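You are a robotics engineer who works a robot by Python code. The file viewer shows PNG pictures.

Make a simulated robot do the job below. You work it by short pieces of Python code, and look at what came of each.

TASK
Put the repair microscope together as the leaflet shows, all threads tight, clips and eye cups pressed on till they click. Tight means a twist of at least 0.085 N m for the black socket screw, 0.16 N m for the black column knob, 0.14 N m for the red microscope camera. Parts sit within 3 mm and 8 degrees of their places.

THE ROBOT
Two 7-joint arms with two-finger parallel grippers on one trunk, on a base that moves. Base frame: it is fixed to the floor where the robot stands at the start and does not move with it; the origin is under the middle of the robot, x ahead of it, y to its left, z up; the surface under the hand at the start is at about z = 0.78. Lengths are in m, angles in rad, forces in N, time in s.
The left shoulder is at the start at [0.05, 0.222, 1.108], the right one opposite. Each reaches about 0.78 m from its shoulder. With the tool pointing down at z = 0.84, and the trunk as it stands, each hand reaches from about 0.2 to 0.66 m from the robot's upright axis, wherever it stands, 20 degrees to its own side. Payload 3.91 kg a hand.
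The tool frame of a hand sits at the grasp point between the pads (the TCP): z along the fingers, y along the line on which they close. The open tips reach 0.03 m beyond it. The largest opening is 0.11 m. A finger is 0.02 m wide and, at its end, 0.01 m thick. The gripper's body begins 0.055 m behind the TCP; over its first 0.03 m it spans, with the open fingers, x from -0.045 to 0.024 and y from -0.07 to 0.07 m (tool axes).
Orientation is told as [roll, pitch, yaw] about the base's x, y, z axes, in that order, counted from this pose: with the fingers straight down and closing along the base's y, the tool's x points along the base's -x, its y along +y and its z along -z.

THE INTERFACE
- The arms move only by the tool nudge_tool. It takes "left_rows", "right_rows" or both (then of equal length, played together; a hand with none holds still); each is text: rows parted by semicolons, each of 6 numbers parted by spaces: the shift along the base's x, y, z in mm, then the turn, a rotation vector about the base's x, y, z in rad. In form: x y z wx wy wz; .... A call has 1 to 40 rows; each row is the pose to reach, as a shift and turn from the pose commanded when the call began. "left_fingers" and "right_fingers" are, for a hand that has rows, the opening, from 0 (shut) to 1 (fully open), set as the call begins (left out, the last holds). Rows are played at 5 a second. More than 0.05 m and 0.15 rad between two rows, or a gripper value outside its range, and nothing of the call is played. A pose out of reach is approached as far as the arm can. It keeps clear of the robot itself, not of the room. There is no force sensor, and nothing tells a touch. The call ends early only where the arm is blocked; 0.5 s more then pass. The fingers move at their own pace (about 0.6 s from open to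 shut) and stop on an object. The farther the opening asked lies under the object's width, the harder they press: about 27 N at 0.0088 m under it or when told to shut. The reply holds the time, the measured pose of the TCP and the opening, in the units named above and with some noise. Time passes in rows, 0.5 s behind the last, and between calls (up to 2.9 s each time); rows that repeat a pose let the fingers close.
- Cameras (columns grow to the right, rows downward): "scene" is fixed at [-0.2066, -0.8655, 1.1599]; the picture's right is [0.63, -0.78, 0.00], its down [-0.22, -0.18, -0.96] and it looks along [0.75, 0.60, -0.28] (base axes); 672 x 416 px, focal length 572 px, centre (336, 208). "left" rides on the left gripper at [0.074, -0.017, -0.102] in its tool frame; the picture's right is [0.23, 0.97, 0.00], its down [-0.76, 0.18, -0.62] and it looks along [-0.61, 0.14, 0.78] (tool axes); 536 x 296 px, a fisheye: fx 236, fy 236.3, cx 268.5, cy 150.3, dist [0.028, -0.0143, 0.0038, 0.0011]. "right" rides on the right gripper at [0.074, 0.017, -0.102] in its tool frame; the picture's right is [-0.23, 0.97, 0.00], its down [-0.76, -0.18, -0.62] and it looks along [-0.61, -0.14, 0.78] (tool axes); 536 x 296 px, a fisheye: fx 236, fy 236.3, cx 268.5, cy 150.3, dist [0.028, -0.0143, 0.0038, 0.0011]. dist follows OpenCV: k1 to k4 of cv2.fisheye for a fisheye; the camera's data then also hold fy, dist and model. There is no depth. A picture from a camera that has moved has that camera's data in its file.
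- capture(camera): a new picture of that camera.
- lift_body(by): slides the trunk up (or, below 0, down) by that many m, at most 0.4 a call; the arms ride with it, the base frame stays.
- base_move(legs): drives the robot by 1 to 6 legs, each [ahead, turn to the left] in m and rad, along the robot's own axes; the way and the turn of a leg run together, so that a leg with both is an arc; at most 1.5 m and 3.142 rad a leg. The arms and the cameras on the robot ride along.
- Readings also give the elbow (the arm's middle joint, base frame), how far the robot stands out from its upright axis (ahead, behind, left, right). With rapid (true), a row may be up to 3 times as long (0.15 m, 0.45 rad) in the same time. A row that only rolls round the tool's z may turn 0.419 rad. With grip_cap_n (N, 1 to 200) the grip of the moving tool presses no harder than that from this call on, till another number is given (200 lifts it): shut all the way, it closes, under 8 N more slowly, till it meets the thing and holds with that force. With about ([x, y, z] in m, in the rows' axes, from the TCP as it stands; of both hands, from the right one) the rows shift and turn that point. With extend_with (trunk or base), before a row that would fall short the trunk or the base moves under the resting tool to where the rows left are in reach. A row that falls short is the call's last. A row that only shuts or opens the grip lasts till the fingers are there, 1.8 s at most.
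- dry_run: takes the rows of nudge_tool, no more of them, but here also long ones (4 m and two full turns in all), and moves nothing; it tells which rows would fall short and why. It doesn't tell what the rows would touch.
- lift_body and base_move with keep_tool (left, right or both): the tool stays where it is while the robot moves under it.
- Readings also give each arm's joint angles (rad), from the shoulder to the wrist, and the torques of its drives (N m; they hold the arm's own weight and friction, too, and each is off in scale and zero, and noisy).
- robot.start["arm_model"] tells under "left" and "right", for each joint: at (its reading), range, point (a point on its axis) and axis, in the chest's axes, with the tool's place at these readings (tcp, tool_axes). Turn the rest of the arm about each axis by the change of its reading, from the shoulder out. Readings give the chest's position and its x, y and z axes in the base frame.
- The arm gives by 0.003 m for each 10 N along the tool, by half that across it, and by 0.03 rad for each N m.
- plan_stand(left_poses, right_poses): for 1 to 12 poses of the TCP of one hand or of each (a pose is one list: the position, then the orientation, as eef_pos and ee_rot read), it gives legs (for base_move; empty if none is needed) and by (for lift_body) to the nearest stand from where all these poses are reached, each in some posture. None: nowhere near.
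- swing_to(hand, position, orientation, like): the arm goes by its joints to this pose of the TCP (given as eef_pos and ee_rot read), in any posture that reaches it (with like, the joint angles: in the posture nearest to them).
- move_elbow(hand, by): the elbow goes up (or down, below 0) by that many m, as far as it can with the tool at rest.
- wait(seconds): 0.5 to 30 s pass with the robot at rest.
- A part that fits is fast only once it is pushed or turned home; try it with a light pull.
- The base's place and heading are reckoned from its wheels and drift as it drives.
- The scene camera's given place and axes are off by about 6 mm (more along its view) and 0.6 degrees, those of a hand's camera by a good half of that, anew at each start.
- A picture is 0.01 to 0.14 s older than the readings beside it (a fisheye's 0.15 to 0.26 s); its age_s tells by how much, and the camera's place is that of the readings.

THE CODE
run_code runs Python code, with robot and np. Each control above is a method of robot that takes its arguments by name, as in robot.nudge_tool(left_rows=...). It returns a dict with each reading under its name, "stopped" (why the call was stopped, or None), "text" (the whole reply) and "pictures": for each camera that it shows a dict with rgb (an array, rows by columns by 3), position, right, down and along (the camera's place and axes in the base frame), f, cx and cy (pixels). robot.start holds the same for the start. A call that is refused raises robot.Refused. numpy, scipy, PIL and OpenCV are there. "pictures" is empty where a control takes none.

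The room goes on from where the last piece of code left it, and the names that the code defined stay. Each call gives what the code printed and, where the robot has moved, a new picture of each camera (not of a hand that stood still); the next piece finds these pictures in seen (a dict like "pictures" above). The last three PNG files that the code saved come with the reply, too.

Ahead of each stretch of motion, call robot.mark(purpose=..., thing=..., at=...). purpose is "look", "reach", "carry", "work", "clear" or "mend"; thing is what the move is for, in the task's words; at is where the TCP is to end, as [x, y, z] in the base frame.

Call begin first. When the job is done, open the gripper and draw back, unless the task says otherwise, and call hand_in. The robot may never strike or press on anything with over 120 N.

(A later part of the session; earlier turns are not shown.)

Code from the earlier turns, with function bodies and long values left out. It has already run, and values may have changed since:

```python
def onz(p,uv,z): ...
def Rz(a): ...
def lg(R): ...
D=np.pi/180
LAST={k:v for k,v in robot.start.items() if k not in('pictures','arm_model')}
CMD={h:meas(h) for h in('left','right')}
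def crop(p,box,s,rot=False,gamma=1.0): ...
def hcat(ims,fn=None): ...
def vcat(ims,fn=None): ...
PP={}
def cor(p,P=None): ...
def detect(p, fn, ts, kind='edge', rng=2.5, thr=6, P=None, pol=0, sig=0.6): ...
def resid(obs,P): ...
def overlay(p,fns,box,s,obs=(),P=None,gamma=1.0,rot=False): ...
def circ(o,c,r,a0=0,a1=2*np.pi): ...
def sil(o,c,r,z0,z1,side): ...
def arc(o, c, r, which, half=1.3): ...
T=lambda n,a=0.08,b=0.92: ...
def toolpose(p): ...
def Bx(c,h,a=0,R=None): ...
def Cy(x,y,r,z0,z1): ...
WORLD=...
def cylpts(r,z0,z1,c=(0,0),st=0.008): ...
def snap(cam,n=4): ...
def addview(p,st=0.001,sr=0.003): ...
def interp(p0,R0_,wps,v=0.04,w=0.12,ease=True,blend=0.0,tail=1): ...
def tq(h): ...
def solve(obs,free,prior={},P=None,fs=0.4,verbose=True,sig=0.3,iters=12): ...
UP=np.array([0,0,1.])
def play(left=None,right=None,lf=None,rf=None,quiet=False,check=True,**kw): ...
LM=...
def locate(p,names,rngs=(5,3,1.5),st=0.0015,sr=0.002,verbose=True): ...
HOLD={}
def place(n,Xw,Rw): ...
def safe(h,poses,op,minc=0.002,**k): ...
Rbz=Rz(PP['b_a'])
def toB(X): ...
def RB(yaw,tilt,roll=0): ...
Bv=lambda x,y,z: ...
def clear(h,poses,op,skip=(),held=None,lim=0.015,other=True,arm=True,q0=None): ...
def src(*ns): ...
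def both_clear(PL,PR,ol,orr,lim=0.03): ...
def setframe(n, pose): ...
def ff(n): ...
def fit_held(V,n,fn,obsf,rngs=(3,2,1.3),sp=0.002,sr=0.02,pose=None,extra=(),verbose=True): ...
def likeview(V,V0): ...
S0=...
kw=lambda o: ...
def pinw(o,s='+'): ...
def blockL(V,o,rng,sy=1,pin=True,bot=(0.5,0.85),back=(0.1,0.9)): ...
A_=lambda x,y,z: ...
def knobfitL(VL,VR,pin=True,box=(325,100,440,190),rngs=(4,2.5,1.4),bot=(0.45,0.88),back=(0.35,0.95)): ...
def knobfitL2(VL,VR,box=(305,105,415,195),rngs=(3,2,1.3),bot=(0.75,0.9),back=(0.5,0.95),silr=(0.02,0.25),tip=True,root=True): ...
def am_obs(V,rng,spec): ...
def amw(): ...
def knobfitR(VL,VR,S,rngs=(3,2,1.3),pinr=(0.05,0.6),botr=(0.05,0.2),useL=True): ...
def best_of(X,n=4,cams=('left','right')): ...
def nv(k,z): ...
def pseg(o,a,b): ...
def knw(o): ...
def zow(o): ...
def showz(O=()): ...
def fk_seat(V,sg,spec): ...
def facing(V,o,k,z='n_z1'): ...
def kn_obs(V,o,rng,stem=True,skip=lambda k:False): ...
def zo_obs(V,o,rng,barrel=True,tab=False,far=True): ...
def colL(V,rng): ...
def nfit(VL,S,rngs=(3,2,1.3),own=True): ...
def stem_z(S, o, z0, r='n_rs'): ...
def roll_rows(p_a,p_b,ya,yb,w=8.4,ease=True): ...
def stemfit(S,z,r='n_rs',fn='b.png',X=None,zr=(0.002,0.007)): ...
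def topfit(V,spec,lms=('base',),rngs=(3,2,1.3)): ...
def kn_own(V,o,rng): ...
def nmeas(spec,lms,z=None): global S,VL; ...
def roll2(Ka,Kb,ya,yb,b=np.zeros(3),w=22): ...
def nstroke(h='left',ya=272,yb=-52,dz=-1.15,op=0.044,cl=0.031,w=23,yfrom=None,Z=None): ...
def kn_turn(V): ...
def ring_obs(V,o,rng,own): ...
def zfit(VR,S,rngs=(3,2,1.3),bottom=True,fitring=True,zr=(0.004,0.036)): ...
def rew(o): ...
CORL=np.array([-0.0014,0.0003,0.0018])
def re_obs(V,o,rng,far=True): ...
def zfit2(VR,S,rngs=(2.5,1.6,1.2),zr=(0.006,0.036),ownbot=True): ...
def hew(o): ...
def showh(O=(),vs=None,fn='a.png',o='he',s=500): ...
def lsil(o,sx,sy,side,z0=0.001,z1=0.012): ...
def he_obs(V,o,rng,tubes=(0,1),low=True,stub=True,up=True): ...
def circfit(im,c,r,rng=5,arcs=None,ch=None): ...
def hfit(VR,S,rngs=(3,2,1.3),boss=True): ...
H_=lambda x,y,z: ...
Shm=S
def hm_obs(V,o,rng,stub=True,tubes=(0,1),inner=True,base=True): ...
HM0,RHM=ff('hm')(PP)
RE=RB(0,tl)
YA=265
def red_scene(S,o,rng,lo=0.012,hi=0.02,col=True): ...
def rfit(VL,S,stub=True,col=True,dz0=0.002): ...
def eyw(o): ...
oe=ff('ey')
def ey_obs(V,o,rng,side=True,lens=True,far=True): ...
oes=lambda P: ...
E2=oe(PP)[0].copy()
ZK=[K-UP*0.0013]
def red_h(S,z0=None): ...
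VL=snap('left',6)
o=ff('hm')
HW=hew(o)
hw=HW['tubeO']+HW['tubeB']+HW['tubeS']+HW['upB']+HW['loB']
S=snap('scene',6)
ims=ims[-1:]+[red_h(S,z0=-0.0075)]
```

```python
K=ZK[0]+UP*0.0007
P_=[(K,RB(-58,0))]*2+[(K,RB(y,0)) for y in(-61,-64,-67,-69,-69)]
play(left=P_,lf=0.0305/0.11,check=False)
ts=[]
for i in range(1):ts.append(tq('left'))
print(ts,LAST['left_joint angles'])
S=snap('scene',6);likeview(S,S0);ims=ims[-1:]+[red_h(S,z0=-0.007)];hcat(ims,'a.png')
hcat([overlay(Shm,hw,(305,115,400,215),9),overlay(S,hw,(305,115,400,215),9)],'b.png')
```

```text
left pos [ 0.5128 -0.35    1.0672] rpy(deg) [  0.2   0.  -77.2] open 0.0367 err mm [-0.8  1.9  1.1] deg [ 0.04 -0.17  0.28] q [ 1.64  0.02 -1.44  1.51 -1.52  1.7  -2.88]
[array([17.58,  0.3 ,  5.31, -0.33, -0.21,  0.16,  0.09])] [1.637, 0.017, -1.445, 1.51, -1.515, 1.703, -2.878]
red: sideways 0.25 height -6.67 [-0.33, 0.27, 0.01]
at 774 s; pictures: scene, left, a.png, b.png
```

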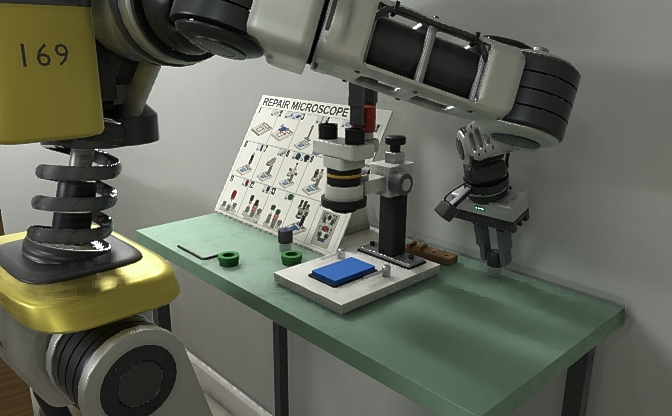

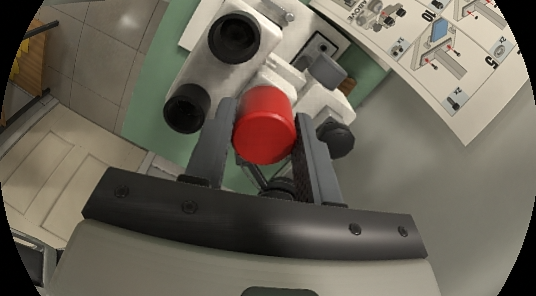

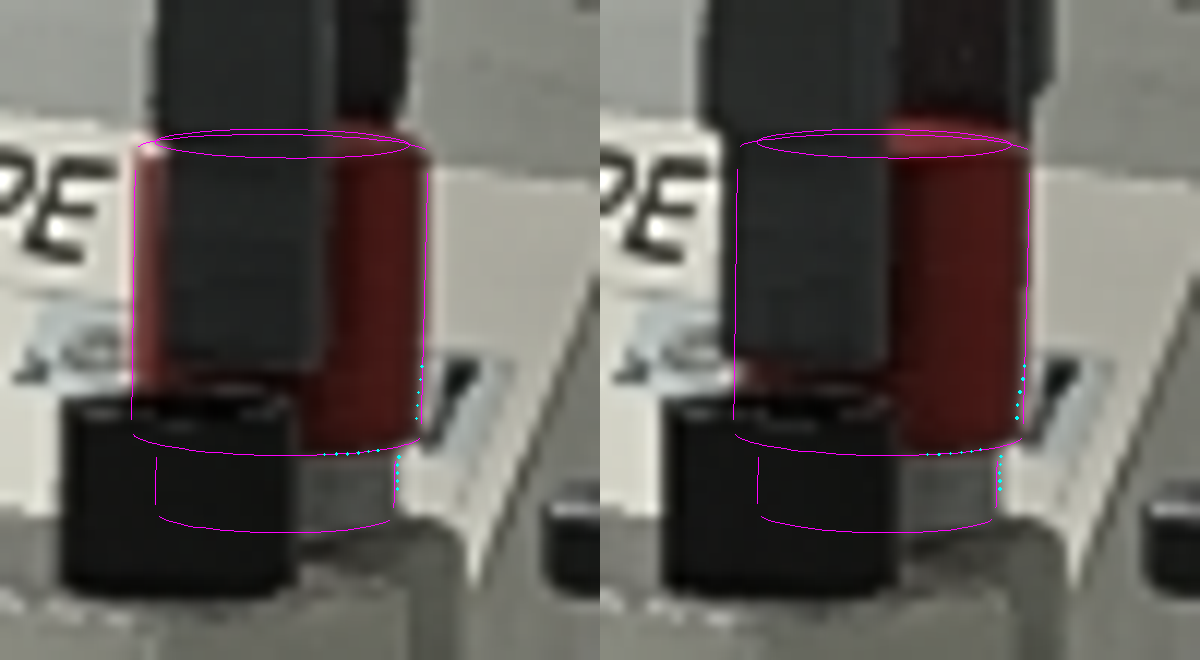

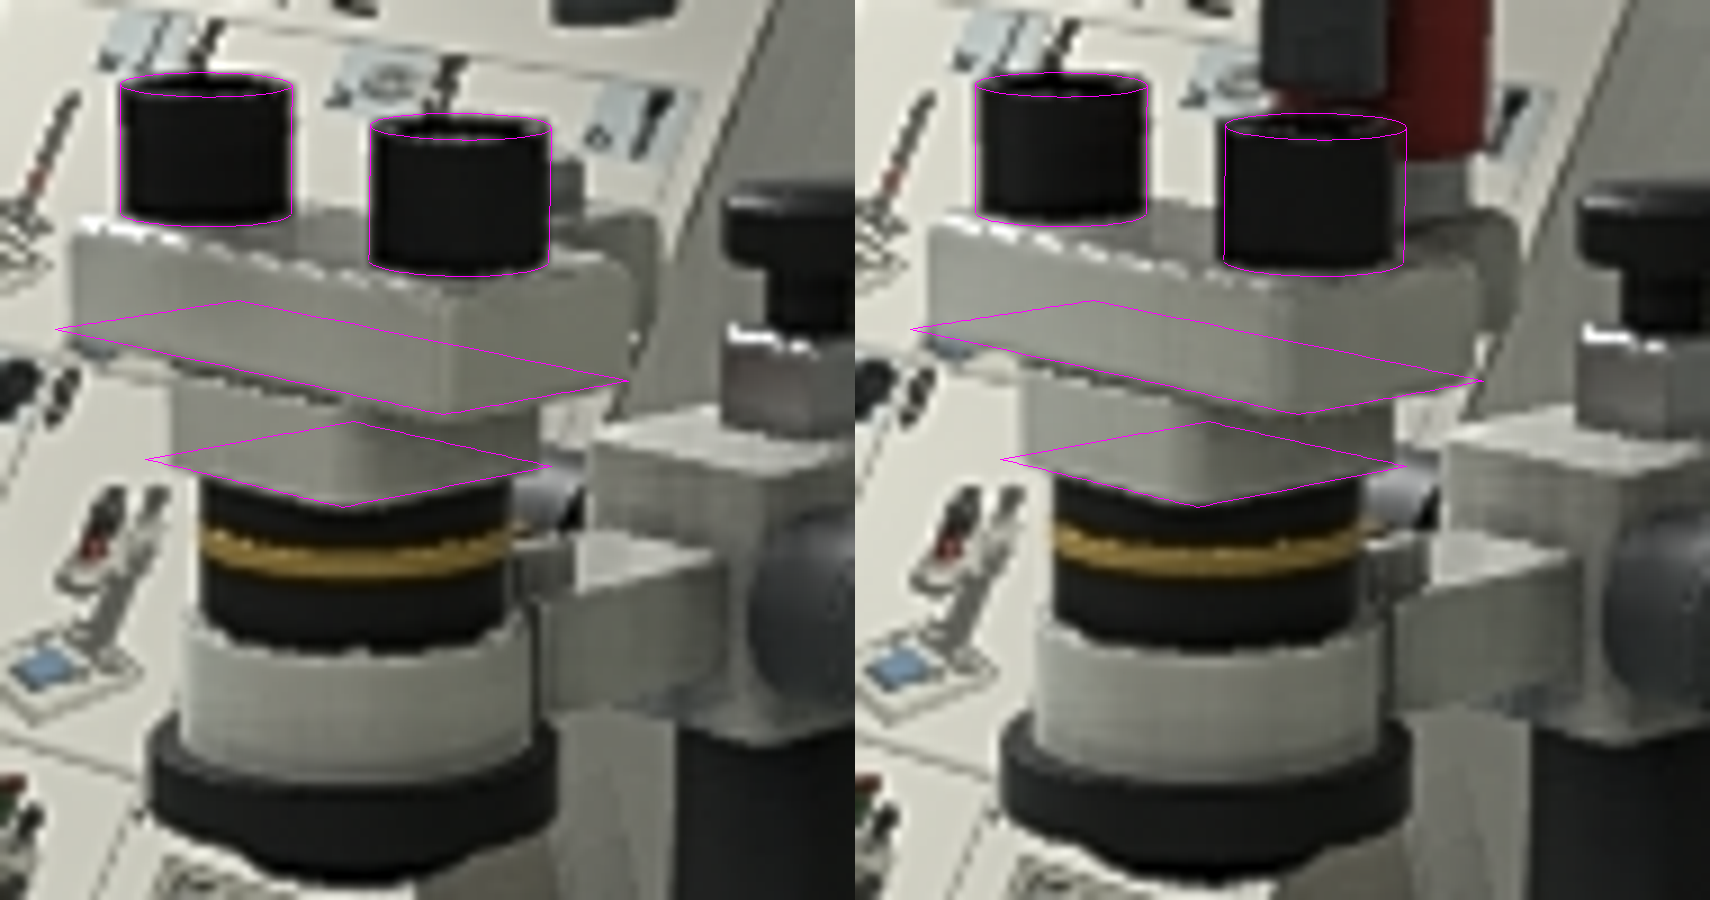

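```python
play(left=[(K,RB(-69,0))]+roll_rows(K,K,-69,-22,w=16),lf=0.043/0.11,check=False,quiet=True)
play(left=[(K,RB(-22,0))]*3+roll_rows(K,K,-22,-58,w=7)+[(K,RB(-58,0))],lf=0.0305/0.11,check=False)
print(tq('left'),LAST['left_joint angles'])
S=snap('scene',6);likeview(S,S0);ims=ims[-1:]+[red_h(S,z0=-0.007)];hcat(ims,'a.png')
```

```text
left pos [ 0.5129 -0.3513  1.069 ] rpy(deg) [  0.2  -0.2 -65.7] open 0.0375 err mm [-0.7  0.6  2.9] deg [-0.06 -0.28  0.74] q [ 1.64  0.02 -1.45  1.51 -1.51  1.7  -2.68]
[16.85  0.68  5.32 -0.31 -0.1   0.   -0.13] [1.641, 0.016, -1.449, 1.506, -1.511, 1.698, -2.679]
red: sideways 0.03 height -6.66 [-0.29, 0.22, 0.0]
at 779 s; pictures: scene, left, a.png
```

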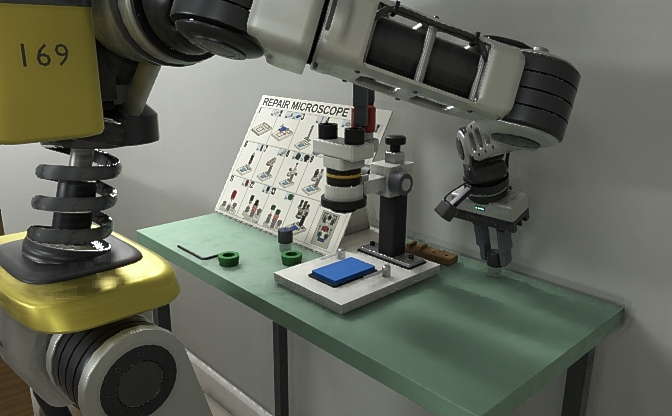

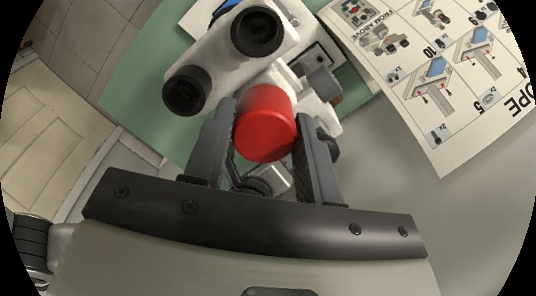

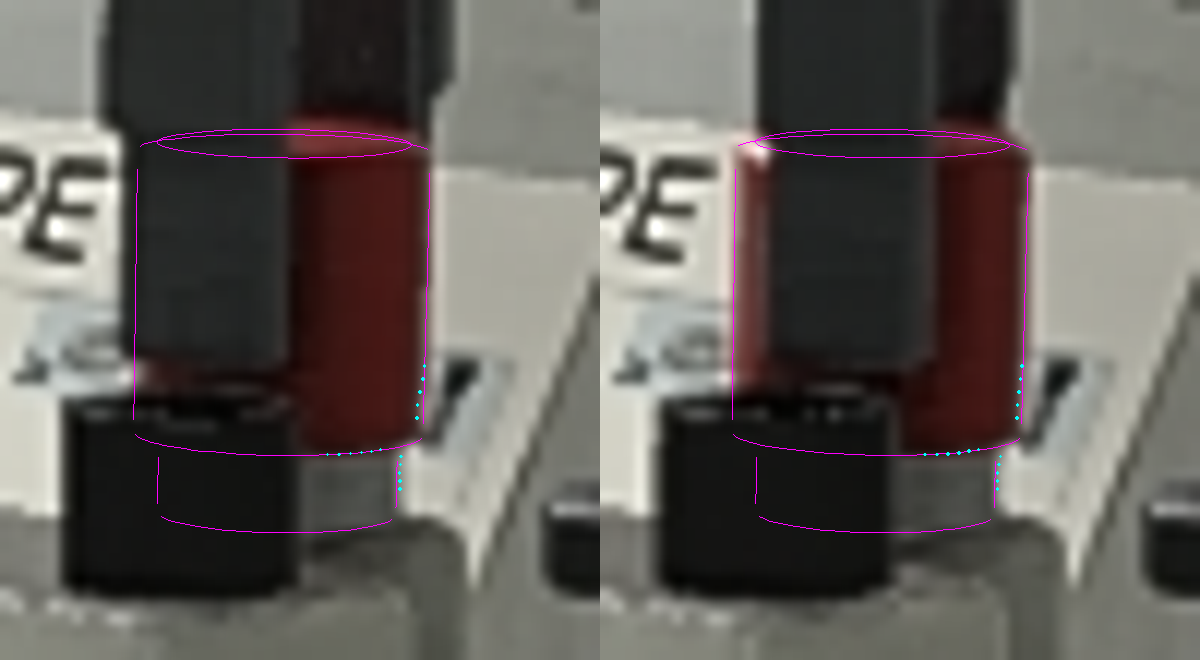

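```python
VL=snap('left',6)
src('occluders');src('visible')
def head_fit(VL,S,tubesV=(0,1),tubesS=(0,1),init=None,rngs=(5,3,2,1.3),fixview=True,boxV=(140,0,360,170)):
    h=VL['cam'];t,R=toolpose(VL);c=R@(CORL if h=='left' else np.zeros(3))
    for a,v in zip('xyz',c):PP[VL['name']+'_t'+a]=float(v);PP[VL['name']+'_r'+a]=0.
    setframe('h2',init or (HM0,RHM));o=ff('h2');pv=addview(VL,0.0015,0.002);pv={k:(PP[k],v[1]) for k,v in pv.items()}
    pr={**pv,'h2_x':(HM0[0],0.0005),'h2_y':(HM0[1],0.0005),'h2_z':(HM0[2],0.0005),'h2_u':(0,0.008),'h2_v':(0,0.008),'h2_w':(0,0.05)}
    for rng in rngs:
        O=[]
        for i in tubesV:
            y=('-h_yt','h_yt')[i];O+=[detect(VL,arc(o,('-h_xt',y,'h_z1'),'h_ro+b_l','near',1.0),T(10),'edge',rng,5),detect(VL,arc(o,('-h_xt',y,'h_zt'),'h_ro+b_l','far',1.5),T(14),'edge',rng,5)]
        OS=[]
        for i in tubesS:
            y=('-h_yt','h_yt')[i];OS+=[detect(S,arc(o,('-h_xt',y,'h_z1'),'h_ro','near',1.2),T(10),'edge',min(rng,2),5)]+[detect(S,sil(o,('-h_xt',y,0),'h_ro',0.042,0.056,s),T(5),'edge',min(rng,2),5) for s in(1,-1)]
        solve(O+OS,list(pr),pr,verbose=rng==rngs[-1],fs=0.6)
    t_,R_=o(PP);print('head',np.round((t_-HM0)@Rbz*1000,2),np.round(lg(Rbz.T@R_)/D,2),[round(float(np.median(r)),2) if len(r) else None for r in resid(O+OS,PP)])
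    HW=hew(o);hw=HW['tubeO']+HW['tubeB']+HW['tubeS'];hcat([overlay(VL,hw,boxV,4.5,O),overlay(S,hw,(305,105,385,165),11,OS)],'a.png');return t_,R_
t_,R_=head_fit(VL,S,init=(HM0,Rz(-2*D)@RHM))
```

```text
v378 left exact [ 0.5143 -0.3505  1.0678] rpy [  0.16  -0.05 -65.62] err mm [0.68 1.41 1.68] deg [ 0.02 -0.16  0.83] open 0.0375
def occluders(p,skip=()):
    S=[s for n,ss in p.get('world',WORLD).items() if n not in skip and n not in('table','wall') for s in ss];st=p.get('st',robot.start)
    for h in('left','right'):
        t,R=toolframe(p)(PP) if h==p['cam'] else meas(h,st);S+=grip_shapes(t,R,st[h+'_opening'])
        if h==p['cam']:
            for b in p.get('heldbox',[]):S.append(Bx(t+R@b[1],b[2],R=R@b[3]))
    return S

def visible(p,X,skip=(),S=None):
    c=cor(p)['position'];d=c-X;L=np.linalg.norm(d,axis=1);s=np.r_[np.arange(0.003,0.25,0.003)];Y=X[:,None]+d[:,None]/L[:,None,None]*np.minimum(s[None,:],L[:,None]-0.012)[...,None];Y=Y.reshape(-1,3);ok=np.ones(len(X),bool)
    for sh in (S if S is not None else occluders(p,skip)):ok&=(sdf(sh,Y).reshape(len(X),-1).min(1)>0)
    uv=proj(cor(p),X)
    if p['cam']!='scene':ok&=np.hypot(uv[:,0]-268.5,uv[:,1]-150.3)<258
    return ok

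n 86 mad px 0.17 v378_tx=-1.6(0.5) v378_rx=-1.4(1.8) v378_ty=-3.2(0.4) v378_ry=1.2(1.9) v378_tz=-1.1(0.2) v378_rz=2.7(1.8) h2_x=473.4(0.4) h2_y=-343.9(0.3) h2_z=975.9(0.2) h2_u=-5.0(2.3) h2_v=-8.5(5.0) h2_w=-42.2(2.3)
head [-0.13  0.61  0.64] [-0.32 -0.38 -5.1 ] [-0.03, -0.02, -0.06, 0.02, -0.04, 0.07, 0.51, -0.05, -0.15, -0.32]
at 779 s; pictures: a.png
```

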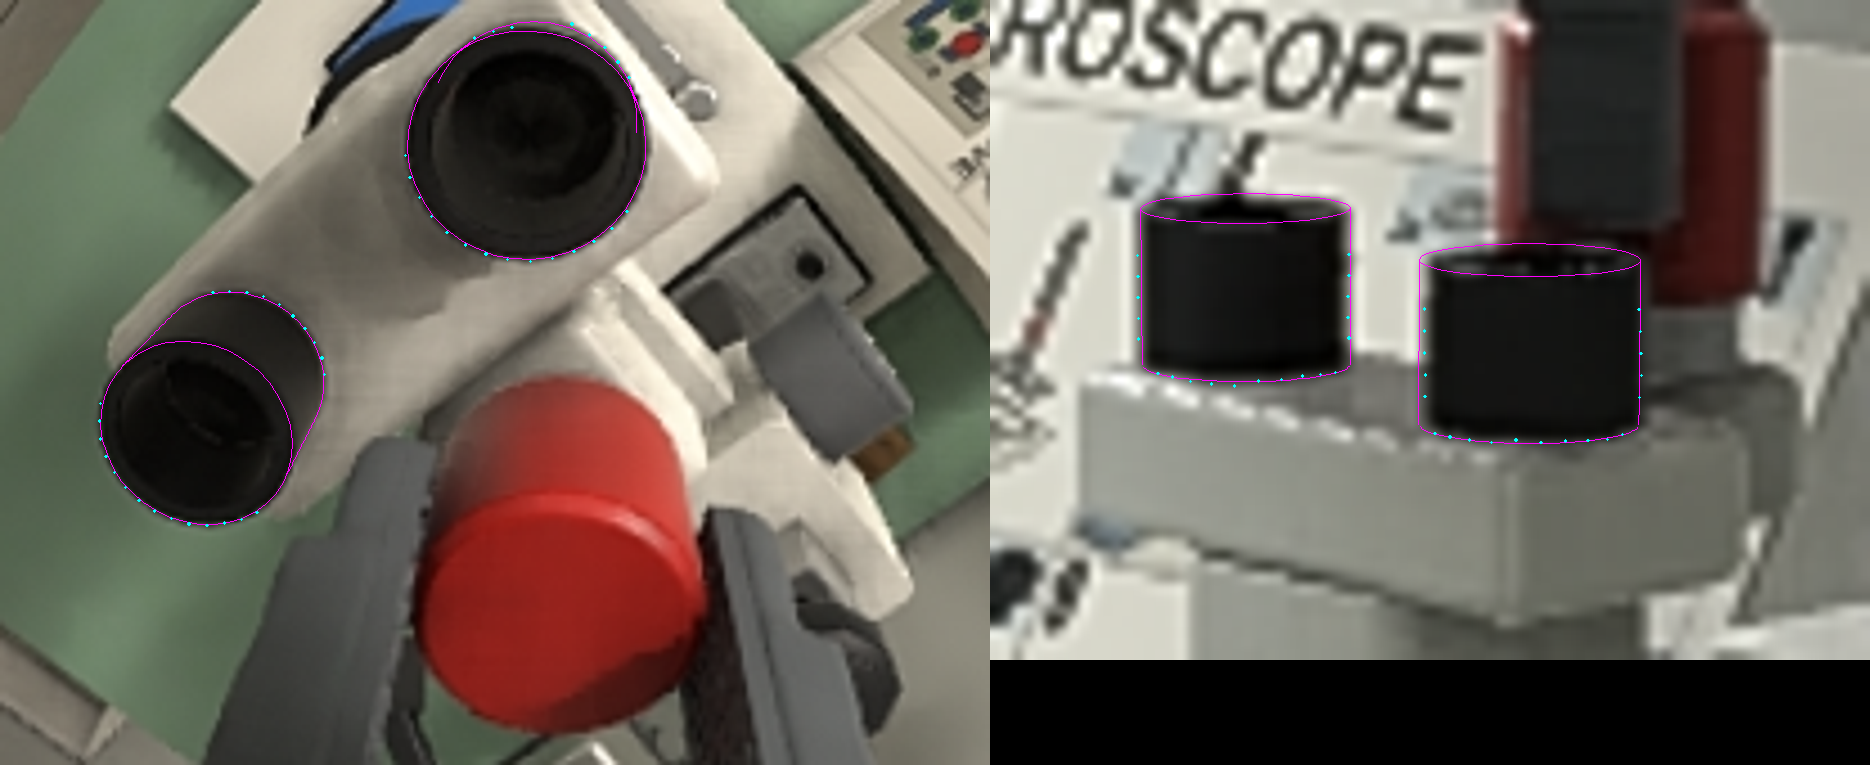

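```python
K3=K+Bv(0,0.8,0.3)
play(left=[(K+(K3-K)*a,RB(-58+5.3*a,0)) for a in(0.25,0.5,0.75,1,1,1)],check=False)
print(tq('left'))
VL=snap('left',6);S=snap('scene',6);likeview(S,S0)
t_,R_=head_fit(VL,S,init=(HM0,Rz(-1.*D)@RHM))
```

```text
left pos [ 0.5128 -0.3488  1.0679] rpy(deg) [  0.3  -0.1 -60.8] open 0.0371 err mm [-0.9  2.3  1.5] deg [ 0.12 -0.33  0.31] q [ 1.64  0.02 -1.45  1.52 -1.51  1.7  -2.59]
[17.79  0.3   5.27 -0.26 -0.08  0.02  0.09]
v379 left exact [ 0.5133 -0.3488  1.0675] rpy [  0.38  -0.1  -60.79] err mm [-0.47  2.33  1.13] deg [ 0.09 -0.38  0.37] open 0.0371
n 86 mad px 0.19 v379_tx=0.8(0.5) v379_rx=-0.1(1.8) v379_ty=-1.7(0.4) v379_ry=0.3(1.9) v379_tz=-1.4(0.2) v379_rz=0.3(1.9) h2_x=473.8(0.4) h2_y=-344.7(0.3) h2_z=975.2(0.2) h2_u=-0.4(2.3) h2_v=-5.6(5.2) h2_w=52.5(2.3)
head [ 0.35 -0.14 -0.02] [-0.05 -0.22  1.33] [-0.04, -0.03, -0.02, 0.02, -0.0, -0.14, 0.31, 0.04, -0.21, 0.16]
at 780 s; pictures: scene, left, a.png
```

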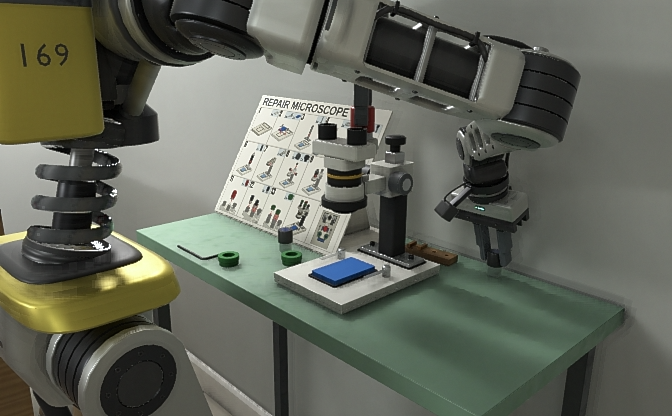

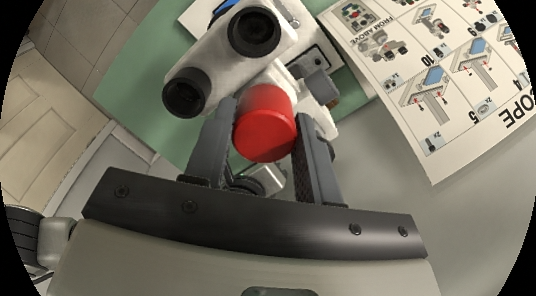

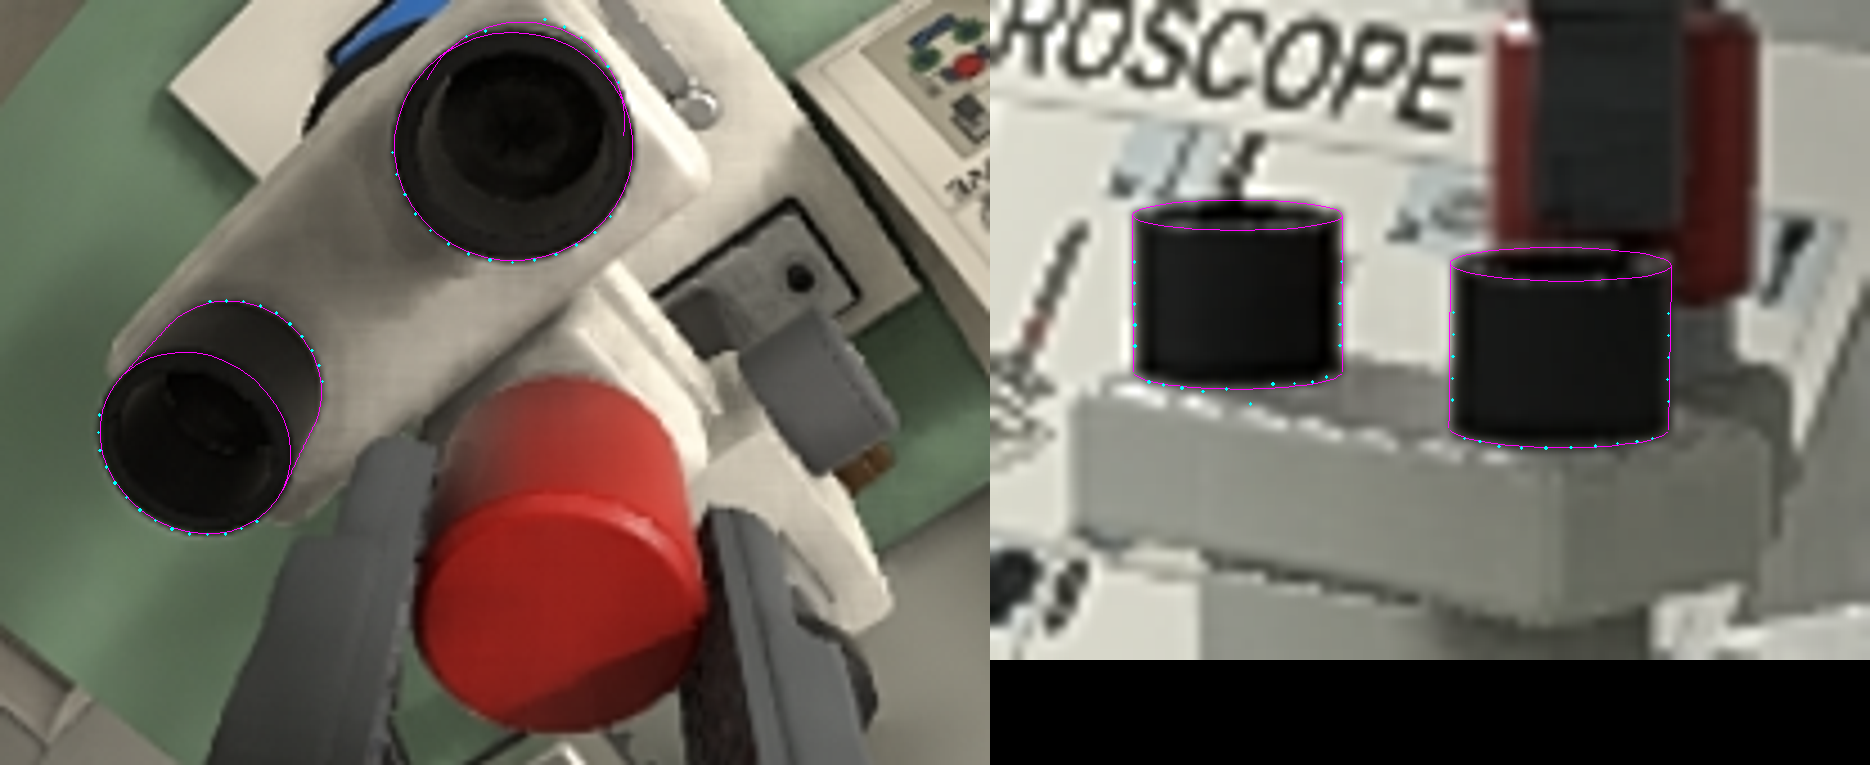

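```python
HM1,RH1=t_.copy(),Rz(lg(Rbz.T@R_)[2])@Rbz
Hh=lambda x,y,z:HM1+RH1@np.array([x,y,z])
WORLD['headM']=[Bx(Hh(0,0,0.0095),(0.0245,0.0245,0.0095),R=RH1),Bx(Hh(-0.003,0,0.0293),(0.0213,0.048,0.0102),R=RH1),Bx(Hh(0.038,0,0.031),(0.02,0.017,0.008),R=RH1)]+[Cy(*Hh(-0.005,y,0)[:2],0.0148,HM1[2]+0.039,HM1[2]+0.0615) for y in(0.031,-0.031)]
WORLD['redM']=[Cy(*Hh(0.0404,0,0)[:2],0.0187,HM1[2]+0.039,1.0635)]
VR2=snap('right',6)
O=fit_held(VR2,'eyeR','ey',lambda V,o,r:ey_obs(V,o,r,side=False),rngs=(3,2,1.3),sp=0.002,sr=0.002,pose=(E2,Rbz))
g,Rg=HOLD['eyeR'];print(oe(PP)[0],lg(oe(PP)[1]@Rbz.T)/D)
WORLD.pop('eye2',None);LM.pop('eye2',None)
heldE=g+cylpts(0.0135,0,0.043)@Rg.T
TRt=Hh(-0.005,-0.031,0.0614);TLt=Hh(-0.005,0.031,0.0614)
p0,R_=CMD['right'];pl,Rl=CMD['left']
hp,hR=place('eyeR',TRt+UP*0.010,Rbz);hp=hp-np.array([-0.0008,0.0003,-0.0012]);hR=RE;print(hp)
PR=[(p0+UP*0.003,R_),(p0+UP*0.008,R_),(p0+UP*0.016,R_)]+interp(p0+UP*0.016,R_,[(p0+Bv(-10,0,50),R_),(np.array([0.53,-0.50,1.07]),R_),(hp+Bv(0,-25,14),hR),(hp,hR)],v=0.03,blend=0.025,tail=2)
E1=np.array([0.5228,-0.1716,0.78]);RE1=RB(0,20);GE1=np.array([E1[0],E1[1],0.8055])+Bv(3,0,0)-RE1[:,2]*0.0295
PL=[(pl,Rl)]*2+interp(pl,Rl,[(pl+UP*0.045,Rl),(np.array([0.47,-0.22,1.11]),RB(-25,8)),(GE1-RE1[:,2]*0.13,RE1),(GE1-RE1[:,2]*0.045,RE1)],v=0.035,blend=0.025,tail=1)
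print(len(PL),len(PR))
safe('left',PL,0.05,lim=0.03,other=False);safe('right',PR,0.027,held=heldE,lim=0.03,other=False,skip=(('held','table'),));both_clear(PL,PR,0.05,0.027)
clear('left',[(GE1,RE1)],0.05,lim=0.04,other=False)
hcat([overlay(VR2,sum(eyw(oe).values(),[]),(225,55,305,155),9,O,gamma=0.6)],'a.png')
```

```text
v381 right exact [ 0.6569 -0.5182  0.8334] rpy [ -0.02 -19.84  -8.16] err mm [-1.21  1.15 -1.81] deg [0.   0.16 0.28] open 0.0265
n 46 mad px 0.18 ey_x=663.8(0.2) ey_y=-519.0(0.1) ey_z=779.6(0.2) ey_u=-0.5(1.9) ey_v=0.0(1.9) ey_w=0.0(2.0)
eyeR in tool mm [11.75  0.18 53.02]
[ 0.6638 -0.519   0.7796] [-0.0285  0.0068  0.    ]
[ 0.4589 -0.3743  1.1017]
18 21
left 18 rows; near: finger-headM 4.3@0, finger-redM 5.5@2, finger-eye1 26.2@16 | ik err 0.0000 margin 0.12 q_end [ 1.37  0.63 -1.92  2.19 -2.35  1.33 -1.44]
right 21 rows; near: held-headM 11.1@18, finger-redM 19.6@18, held-redM 22.1@18, finger-table 27.1@0 | ik err 0.0000 margin 0.16 q_end [ 2.01  0.67 -1.65  2.34  1.61 -1.52  1.7 ]
two arms: hands 118@1, Lhand-Rarm 121@1, Rhand-Larm 133@20, arms 201@1
left 1 rows; near: finger-cup2 9.6@0, finger-eye1 10.8@0, finger-table 22.1@0, finger-leaflet 37.9@0 | ik err 0.0000 margin 0.41 q_end [ 1.21  0.62 -1.86  2.06 -2.45  1.29 -1.52]
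at 780 s; pictures: a.png
```

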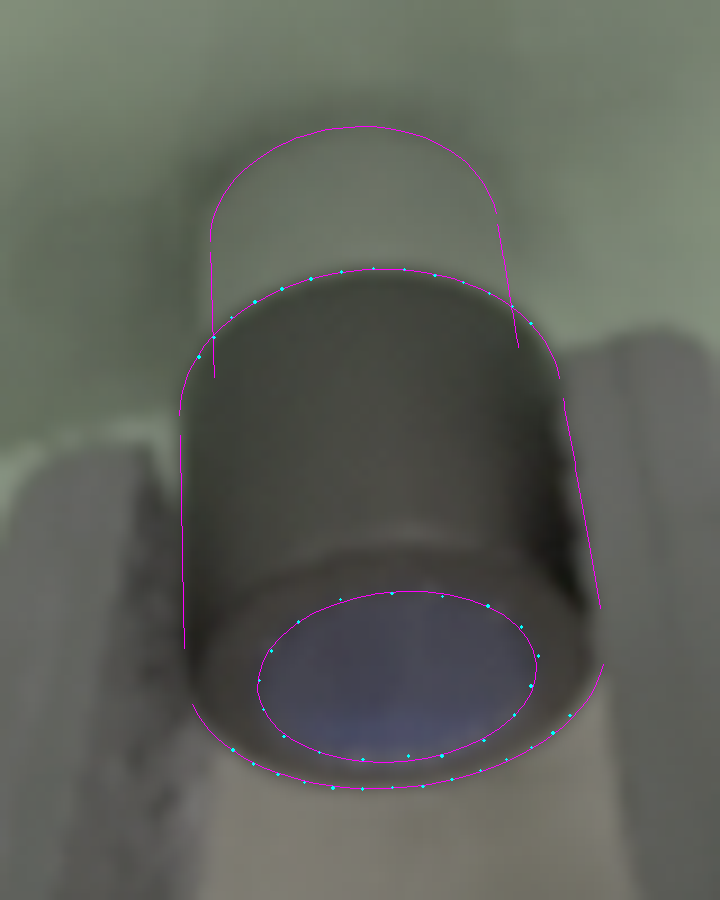

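```python
VRe4=VR2
robot.mark(purpose='carry',thing='eyepiece',at=list(map(float,hp)))
play(left=PL,right=PR,lf=0.047/0.11)
VR2=snap('right',6);VL=snap('left',6);S=snap('scene',6);likeview(S,S0)
hcat([crop(VR2,(200,20,380,170),5,gamma=0.7),crop(S,(300,70,420,190),7)],'a.png')
```

```text
left pos [ 0.5003 -0.1671  0.8774] rpy(deg) [  0.1 -20.2  -8.1] open 0.0472 err mm [-0.3  1.2  1.9] deg [ 0.03 -0.17  0.34] q [ 1.26  0.66 -1.82  2.2  -2.39  1.39 -1.49]
right pos [ 0.4589 -0.3736  1.1028] rpy(deg) [ -0.1 -19.9  -8.4] open 0.0 err mm [0.  0.7 1.1] deg [-0.09  0.13  0.05] q [ 1.69  0.65 -1.35  2.34  1.5  -1.77  1.7 ]
v382 right exact [ 0.4591 -0.3725  1.102 ] rpy [ -0.17 -19.82  -8.15] err mm [0.16 1.78 0.35] deg [-0.13  0.2   0.25] open 0.0
v383 left exact [ 0.5016 -0.1671  0.8763] rpy [  0.06 -20.02  -8.21] err mm [1.08 1.16 0.84] deg [ 0.05 -0.03  0.26] open 0.0472
at 784 s; pictures: scene, right, left, a.png
```

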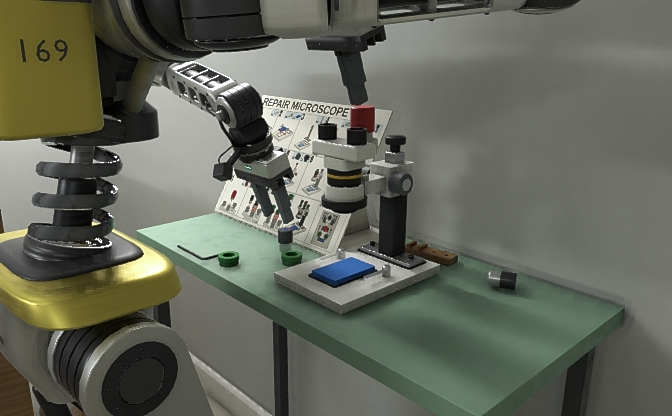

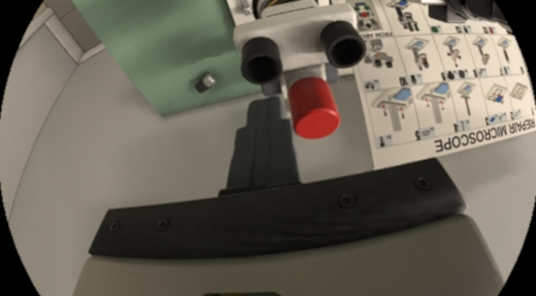

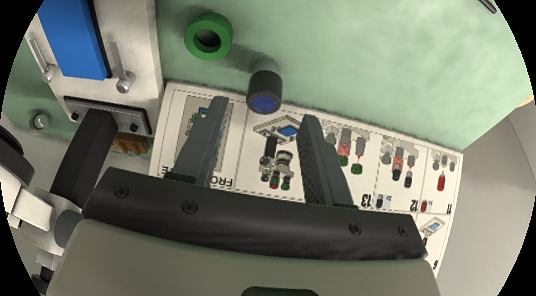

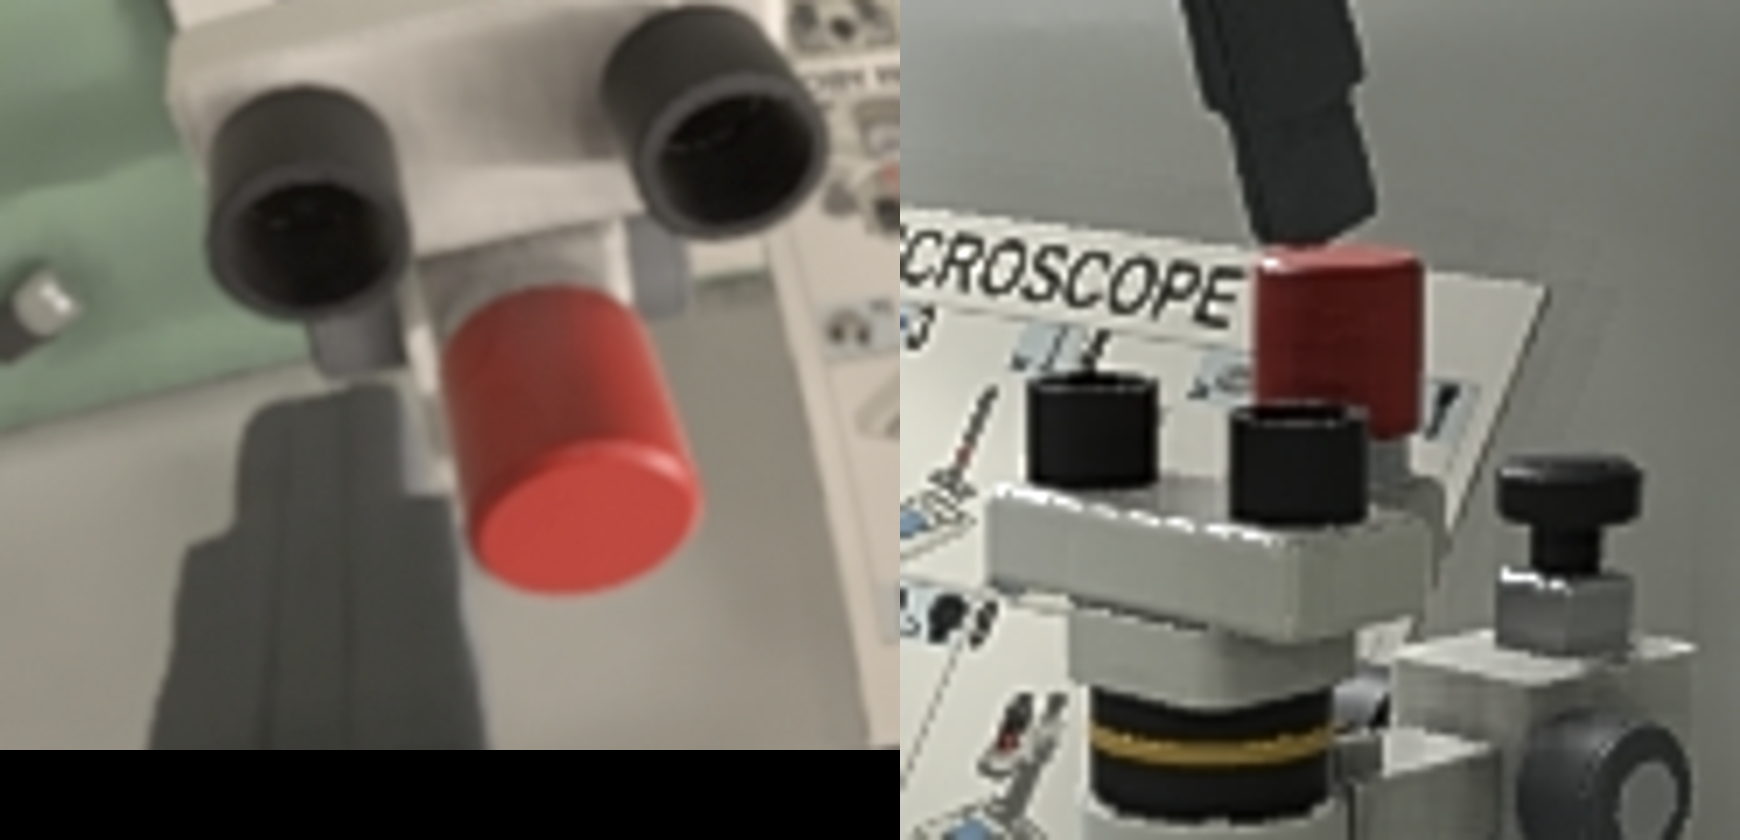

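```python
VRx=VR2;VLe1=VL;Sx=S
S2=snap('scene',6);likeview(S2,S0)
print(np.abs(S2['rgb'].astype(float)-S['rgb'])[260:300,480:525].mean(),np.abs(S2['rgb'].astype(float)-S['rgb'])[300:340,480:525].mean())
vcat([hcat([crop(S,(470,255,535,305),12,gamma=0.7),crop(VRx,(180,60,240,110),12,gamma=0.7)]),hcat([crop(VLe1,(15,100,75,150),12,gamma=0.7)])],'a.png')
```

```text
0.34185185185185185 0.3488888888888889
at 784 s; pictures: a.png
```

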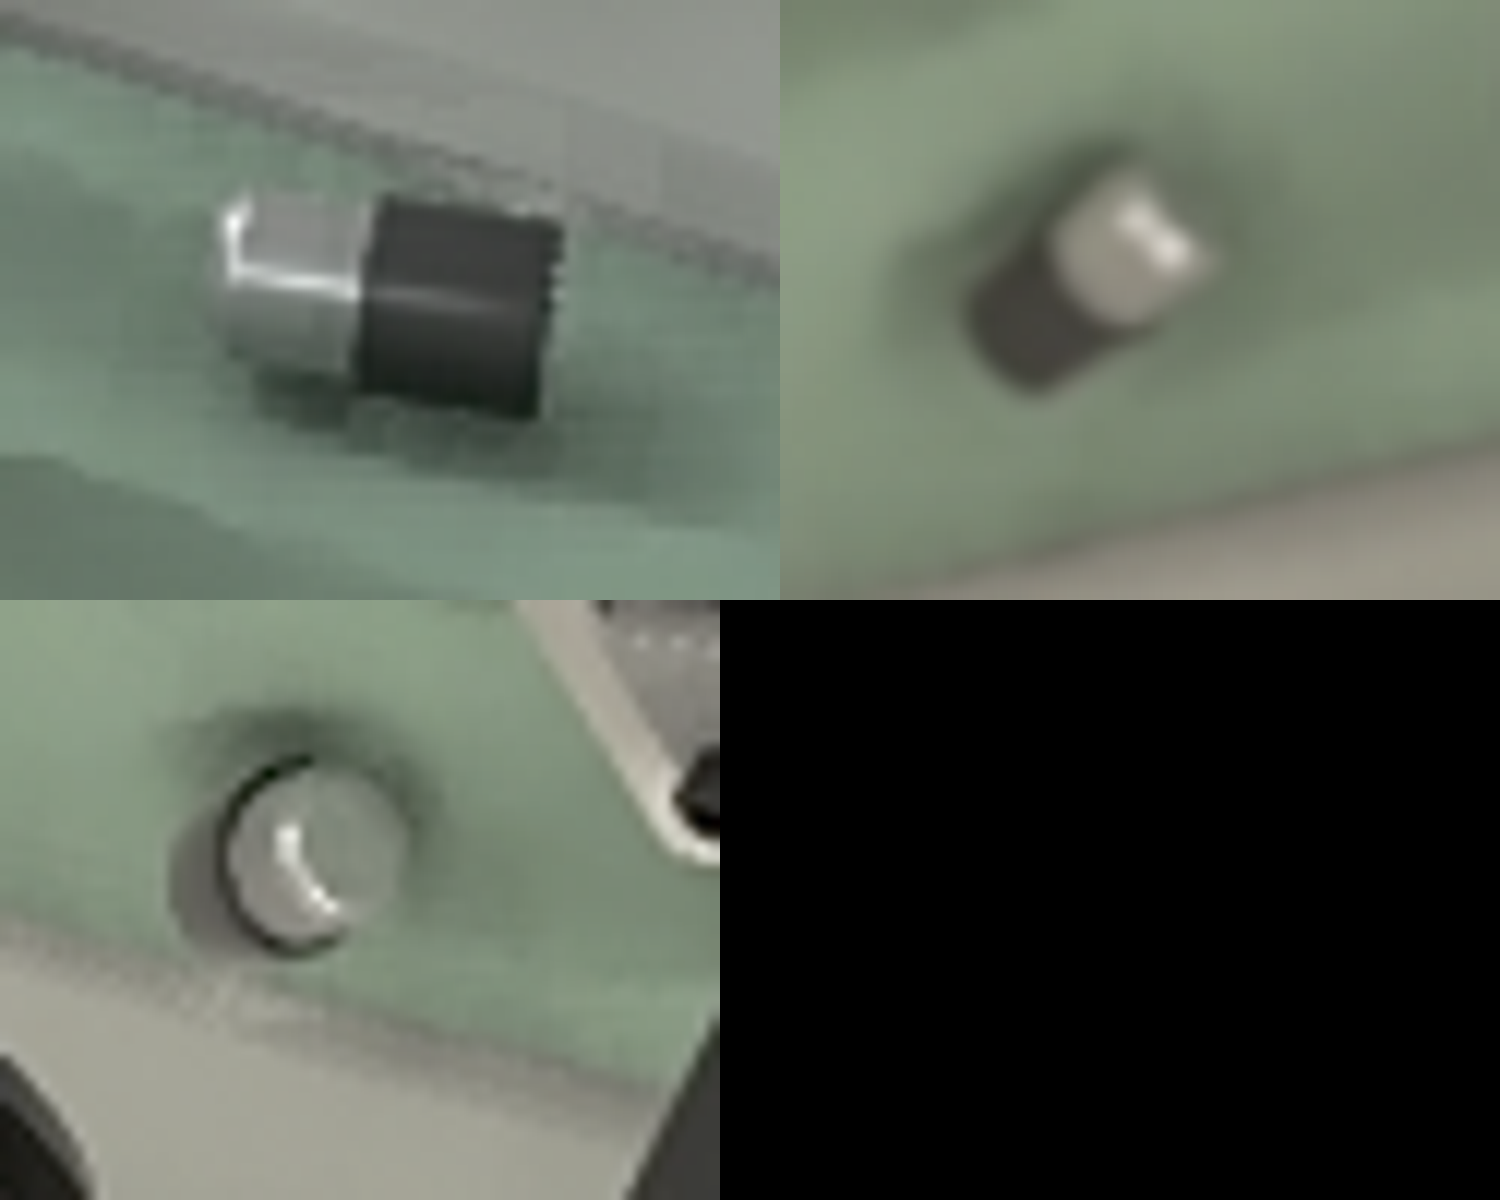

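```python
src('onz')
A=onz(cor(S),np.array([[489.6,277.9],[515.8,281.5]]),0.7935);print(A,np.linalg.norm(A[1]-A[0]),[toB(a) for a in A])
OLr=locate(VRx,['base','holder']);OLl=locate(VLe1,['base','mat','cup2'])
print(onz(cor(VRx),np.array([[180+385/12,60+215/12],[180+235/12,60+345/12]]),0.7935),onz(cor(VLe1),np.array([[15+345/12,100+245/12]]),0.7935))
ax=A[1]-A[0];yaw=np.arctan2(ax[1],ax[0])
PP.update(ly_x=A[0][0],ly_y=A[0][1],ly_a=yaw,ly_z=0.7935,ly_t=0.)
def oly(P):
    a=P['ly_a'];z=np.array([np.cos(a)*np.cos(P['ly_t']),np.sin(a)*np.cos(P['ly_t']),np.sin(P['ly_t'])]);y=np.array([-np.sin(a),np.cos(a),0]);return np.array([P['ly_x'],P['ly_y'],P['ly_z']]),np.stack([np.cross(y,z),y,z],1)
def lyw(o):return [sil(o,(0,0,0),'y_r','y_z0','y_zs',s) for s in(1,-1)]+[sil(o,(0,0,0),'y_rb',0,'y_z0',s) for s in(1,-1)]+[circ(o,(0,0,z),r) for z,r in((0,'y_rb'),('y_z0','y_r'),('y_zs','y_r'))]
vcat([hcat([overlay(S,lyw(oly),(470,255,535,305),12,gamma=0.7),overlay(VRx,lyw(oly),(180,60,240,110),12,gamma=0.7)]),hcat([overlay(VLe1,lyw(oly),(15,100,75,150),12,gamma=0.7)])],'a.png')
```

```text
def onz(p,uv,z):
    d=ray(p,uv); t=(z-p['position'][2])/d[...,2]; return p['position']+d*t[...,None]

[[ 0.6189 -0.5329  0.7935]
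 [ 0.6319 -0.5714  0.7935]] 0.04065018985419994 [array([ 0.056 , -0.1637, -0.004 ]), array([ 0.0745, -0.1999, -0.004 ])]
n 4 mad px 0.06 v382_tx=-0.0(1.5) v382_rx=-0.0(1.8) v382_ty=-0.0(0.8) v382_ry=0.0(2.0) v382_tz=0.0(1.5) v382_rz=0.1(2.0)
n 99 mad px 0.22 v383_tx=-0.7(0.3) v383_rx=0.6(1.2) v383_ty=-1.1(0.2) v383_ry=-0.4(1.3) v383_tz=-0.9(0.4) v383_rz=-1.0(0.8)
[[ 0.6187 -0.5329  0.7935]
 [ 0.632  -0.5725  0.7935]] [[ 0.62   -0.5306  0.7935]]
at 784 s; pictures: a.png
```

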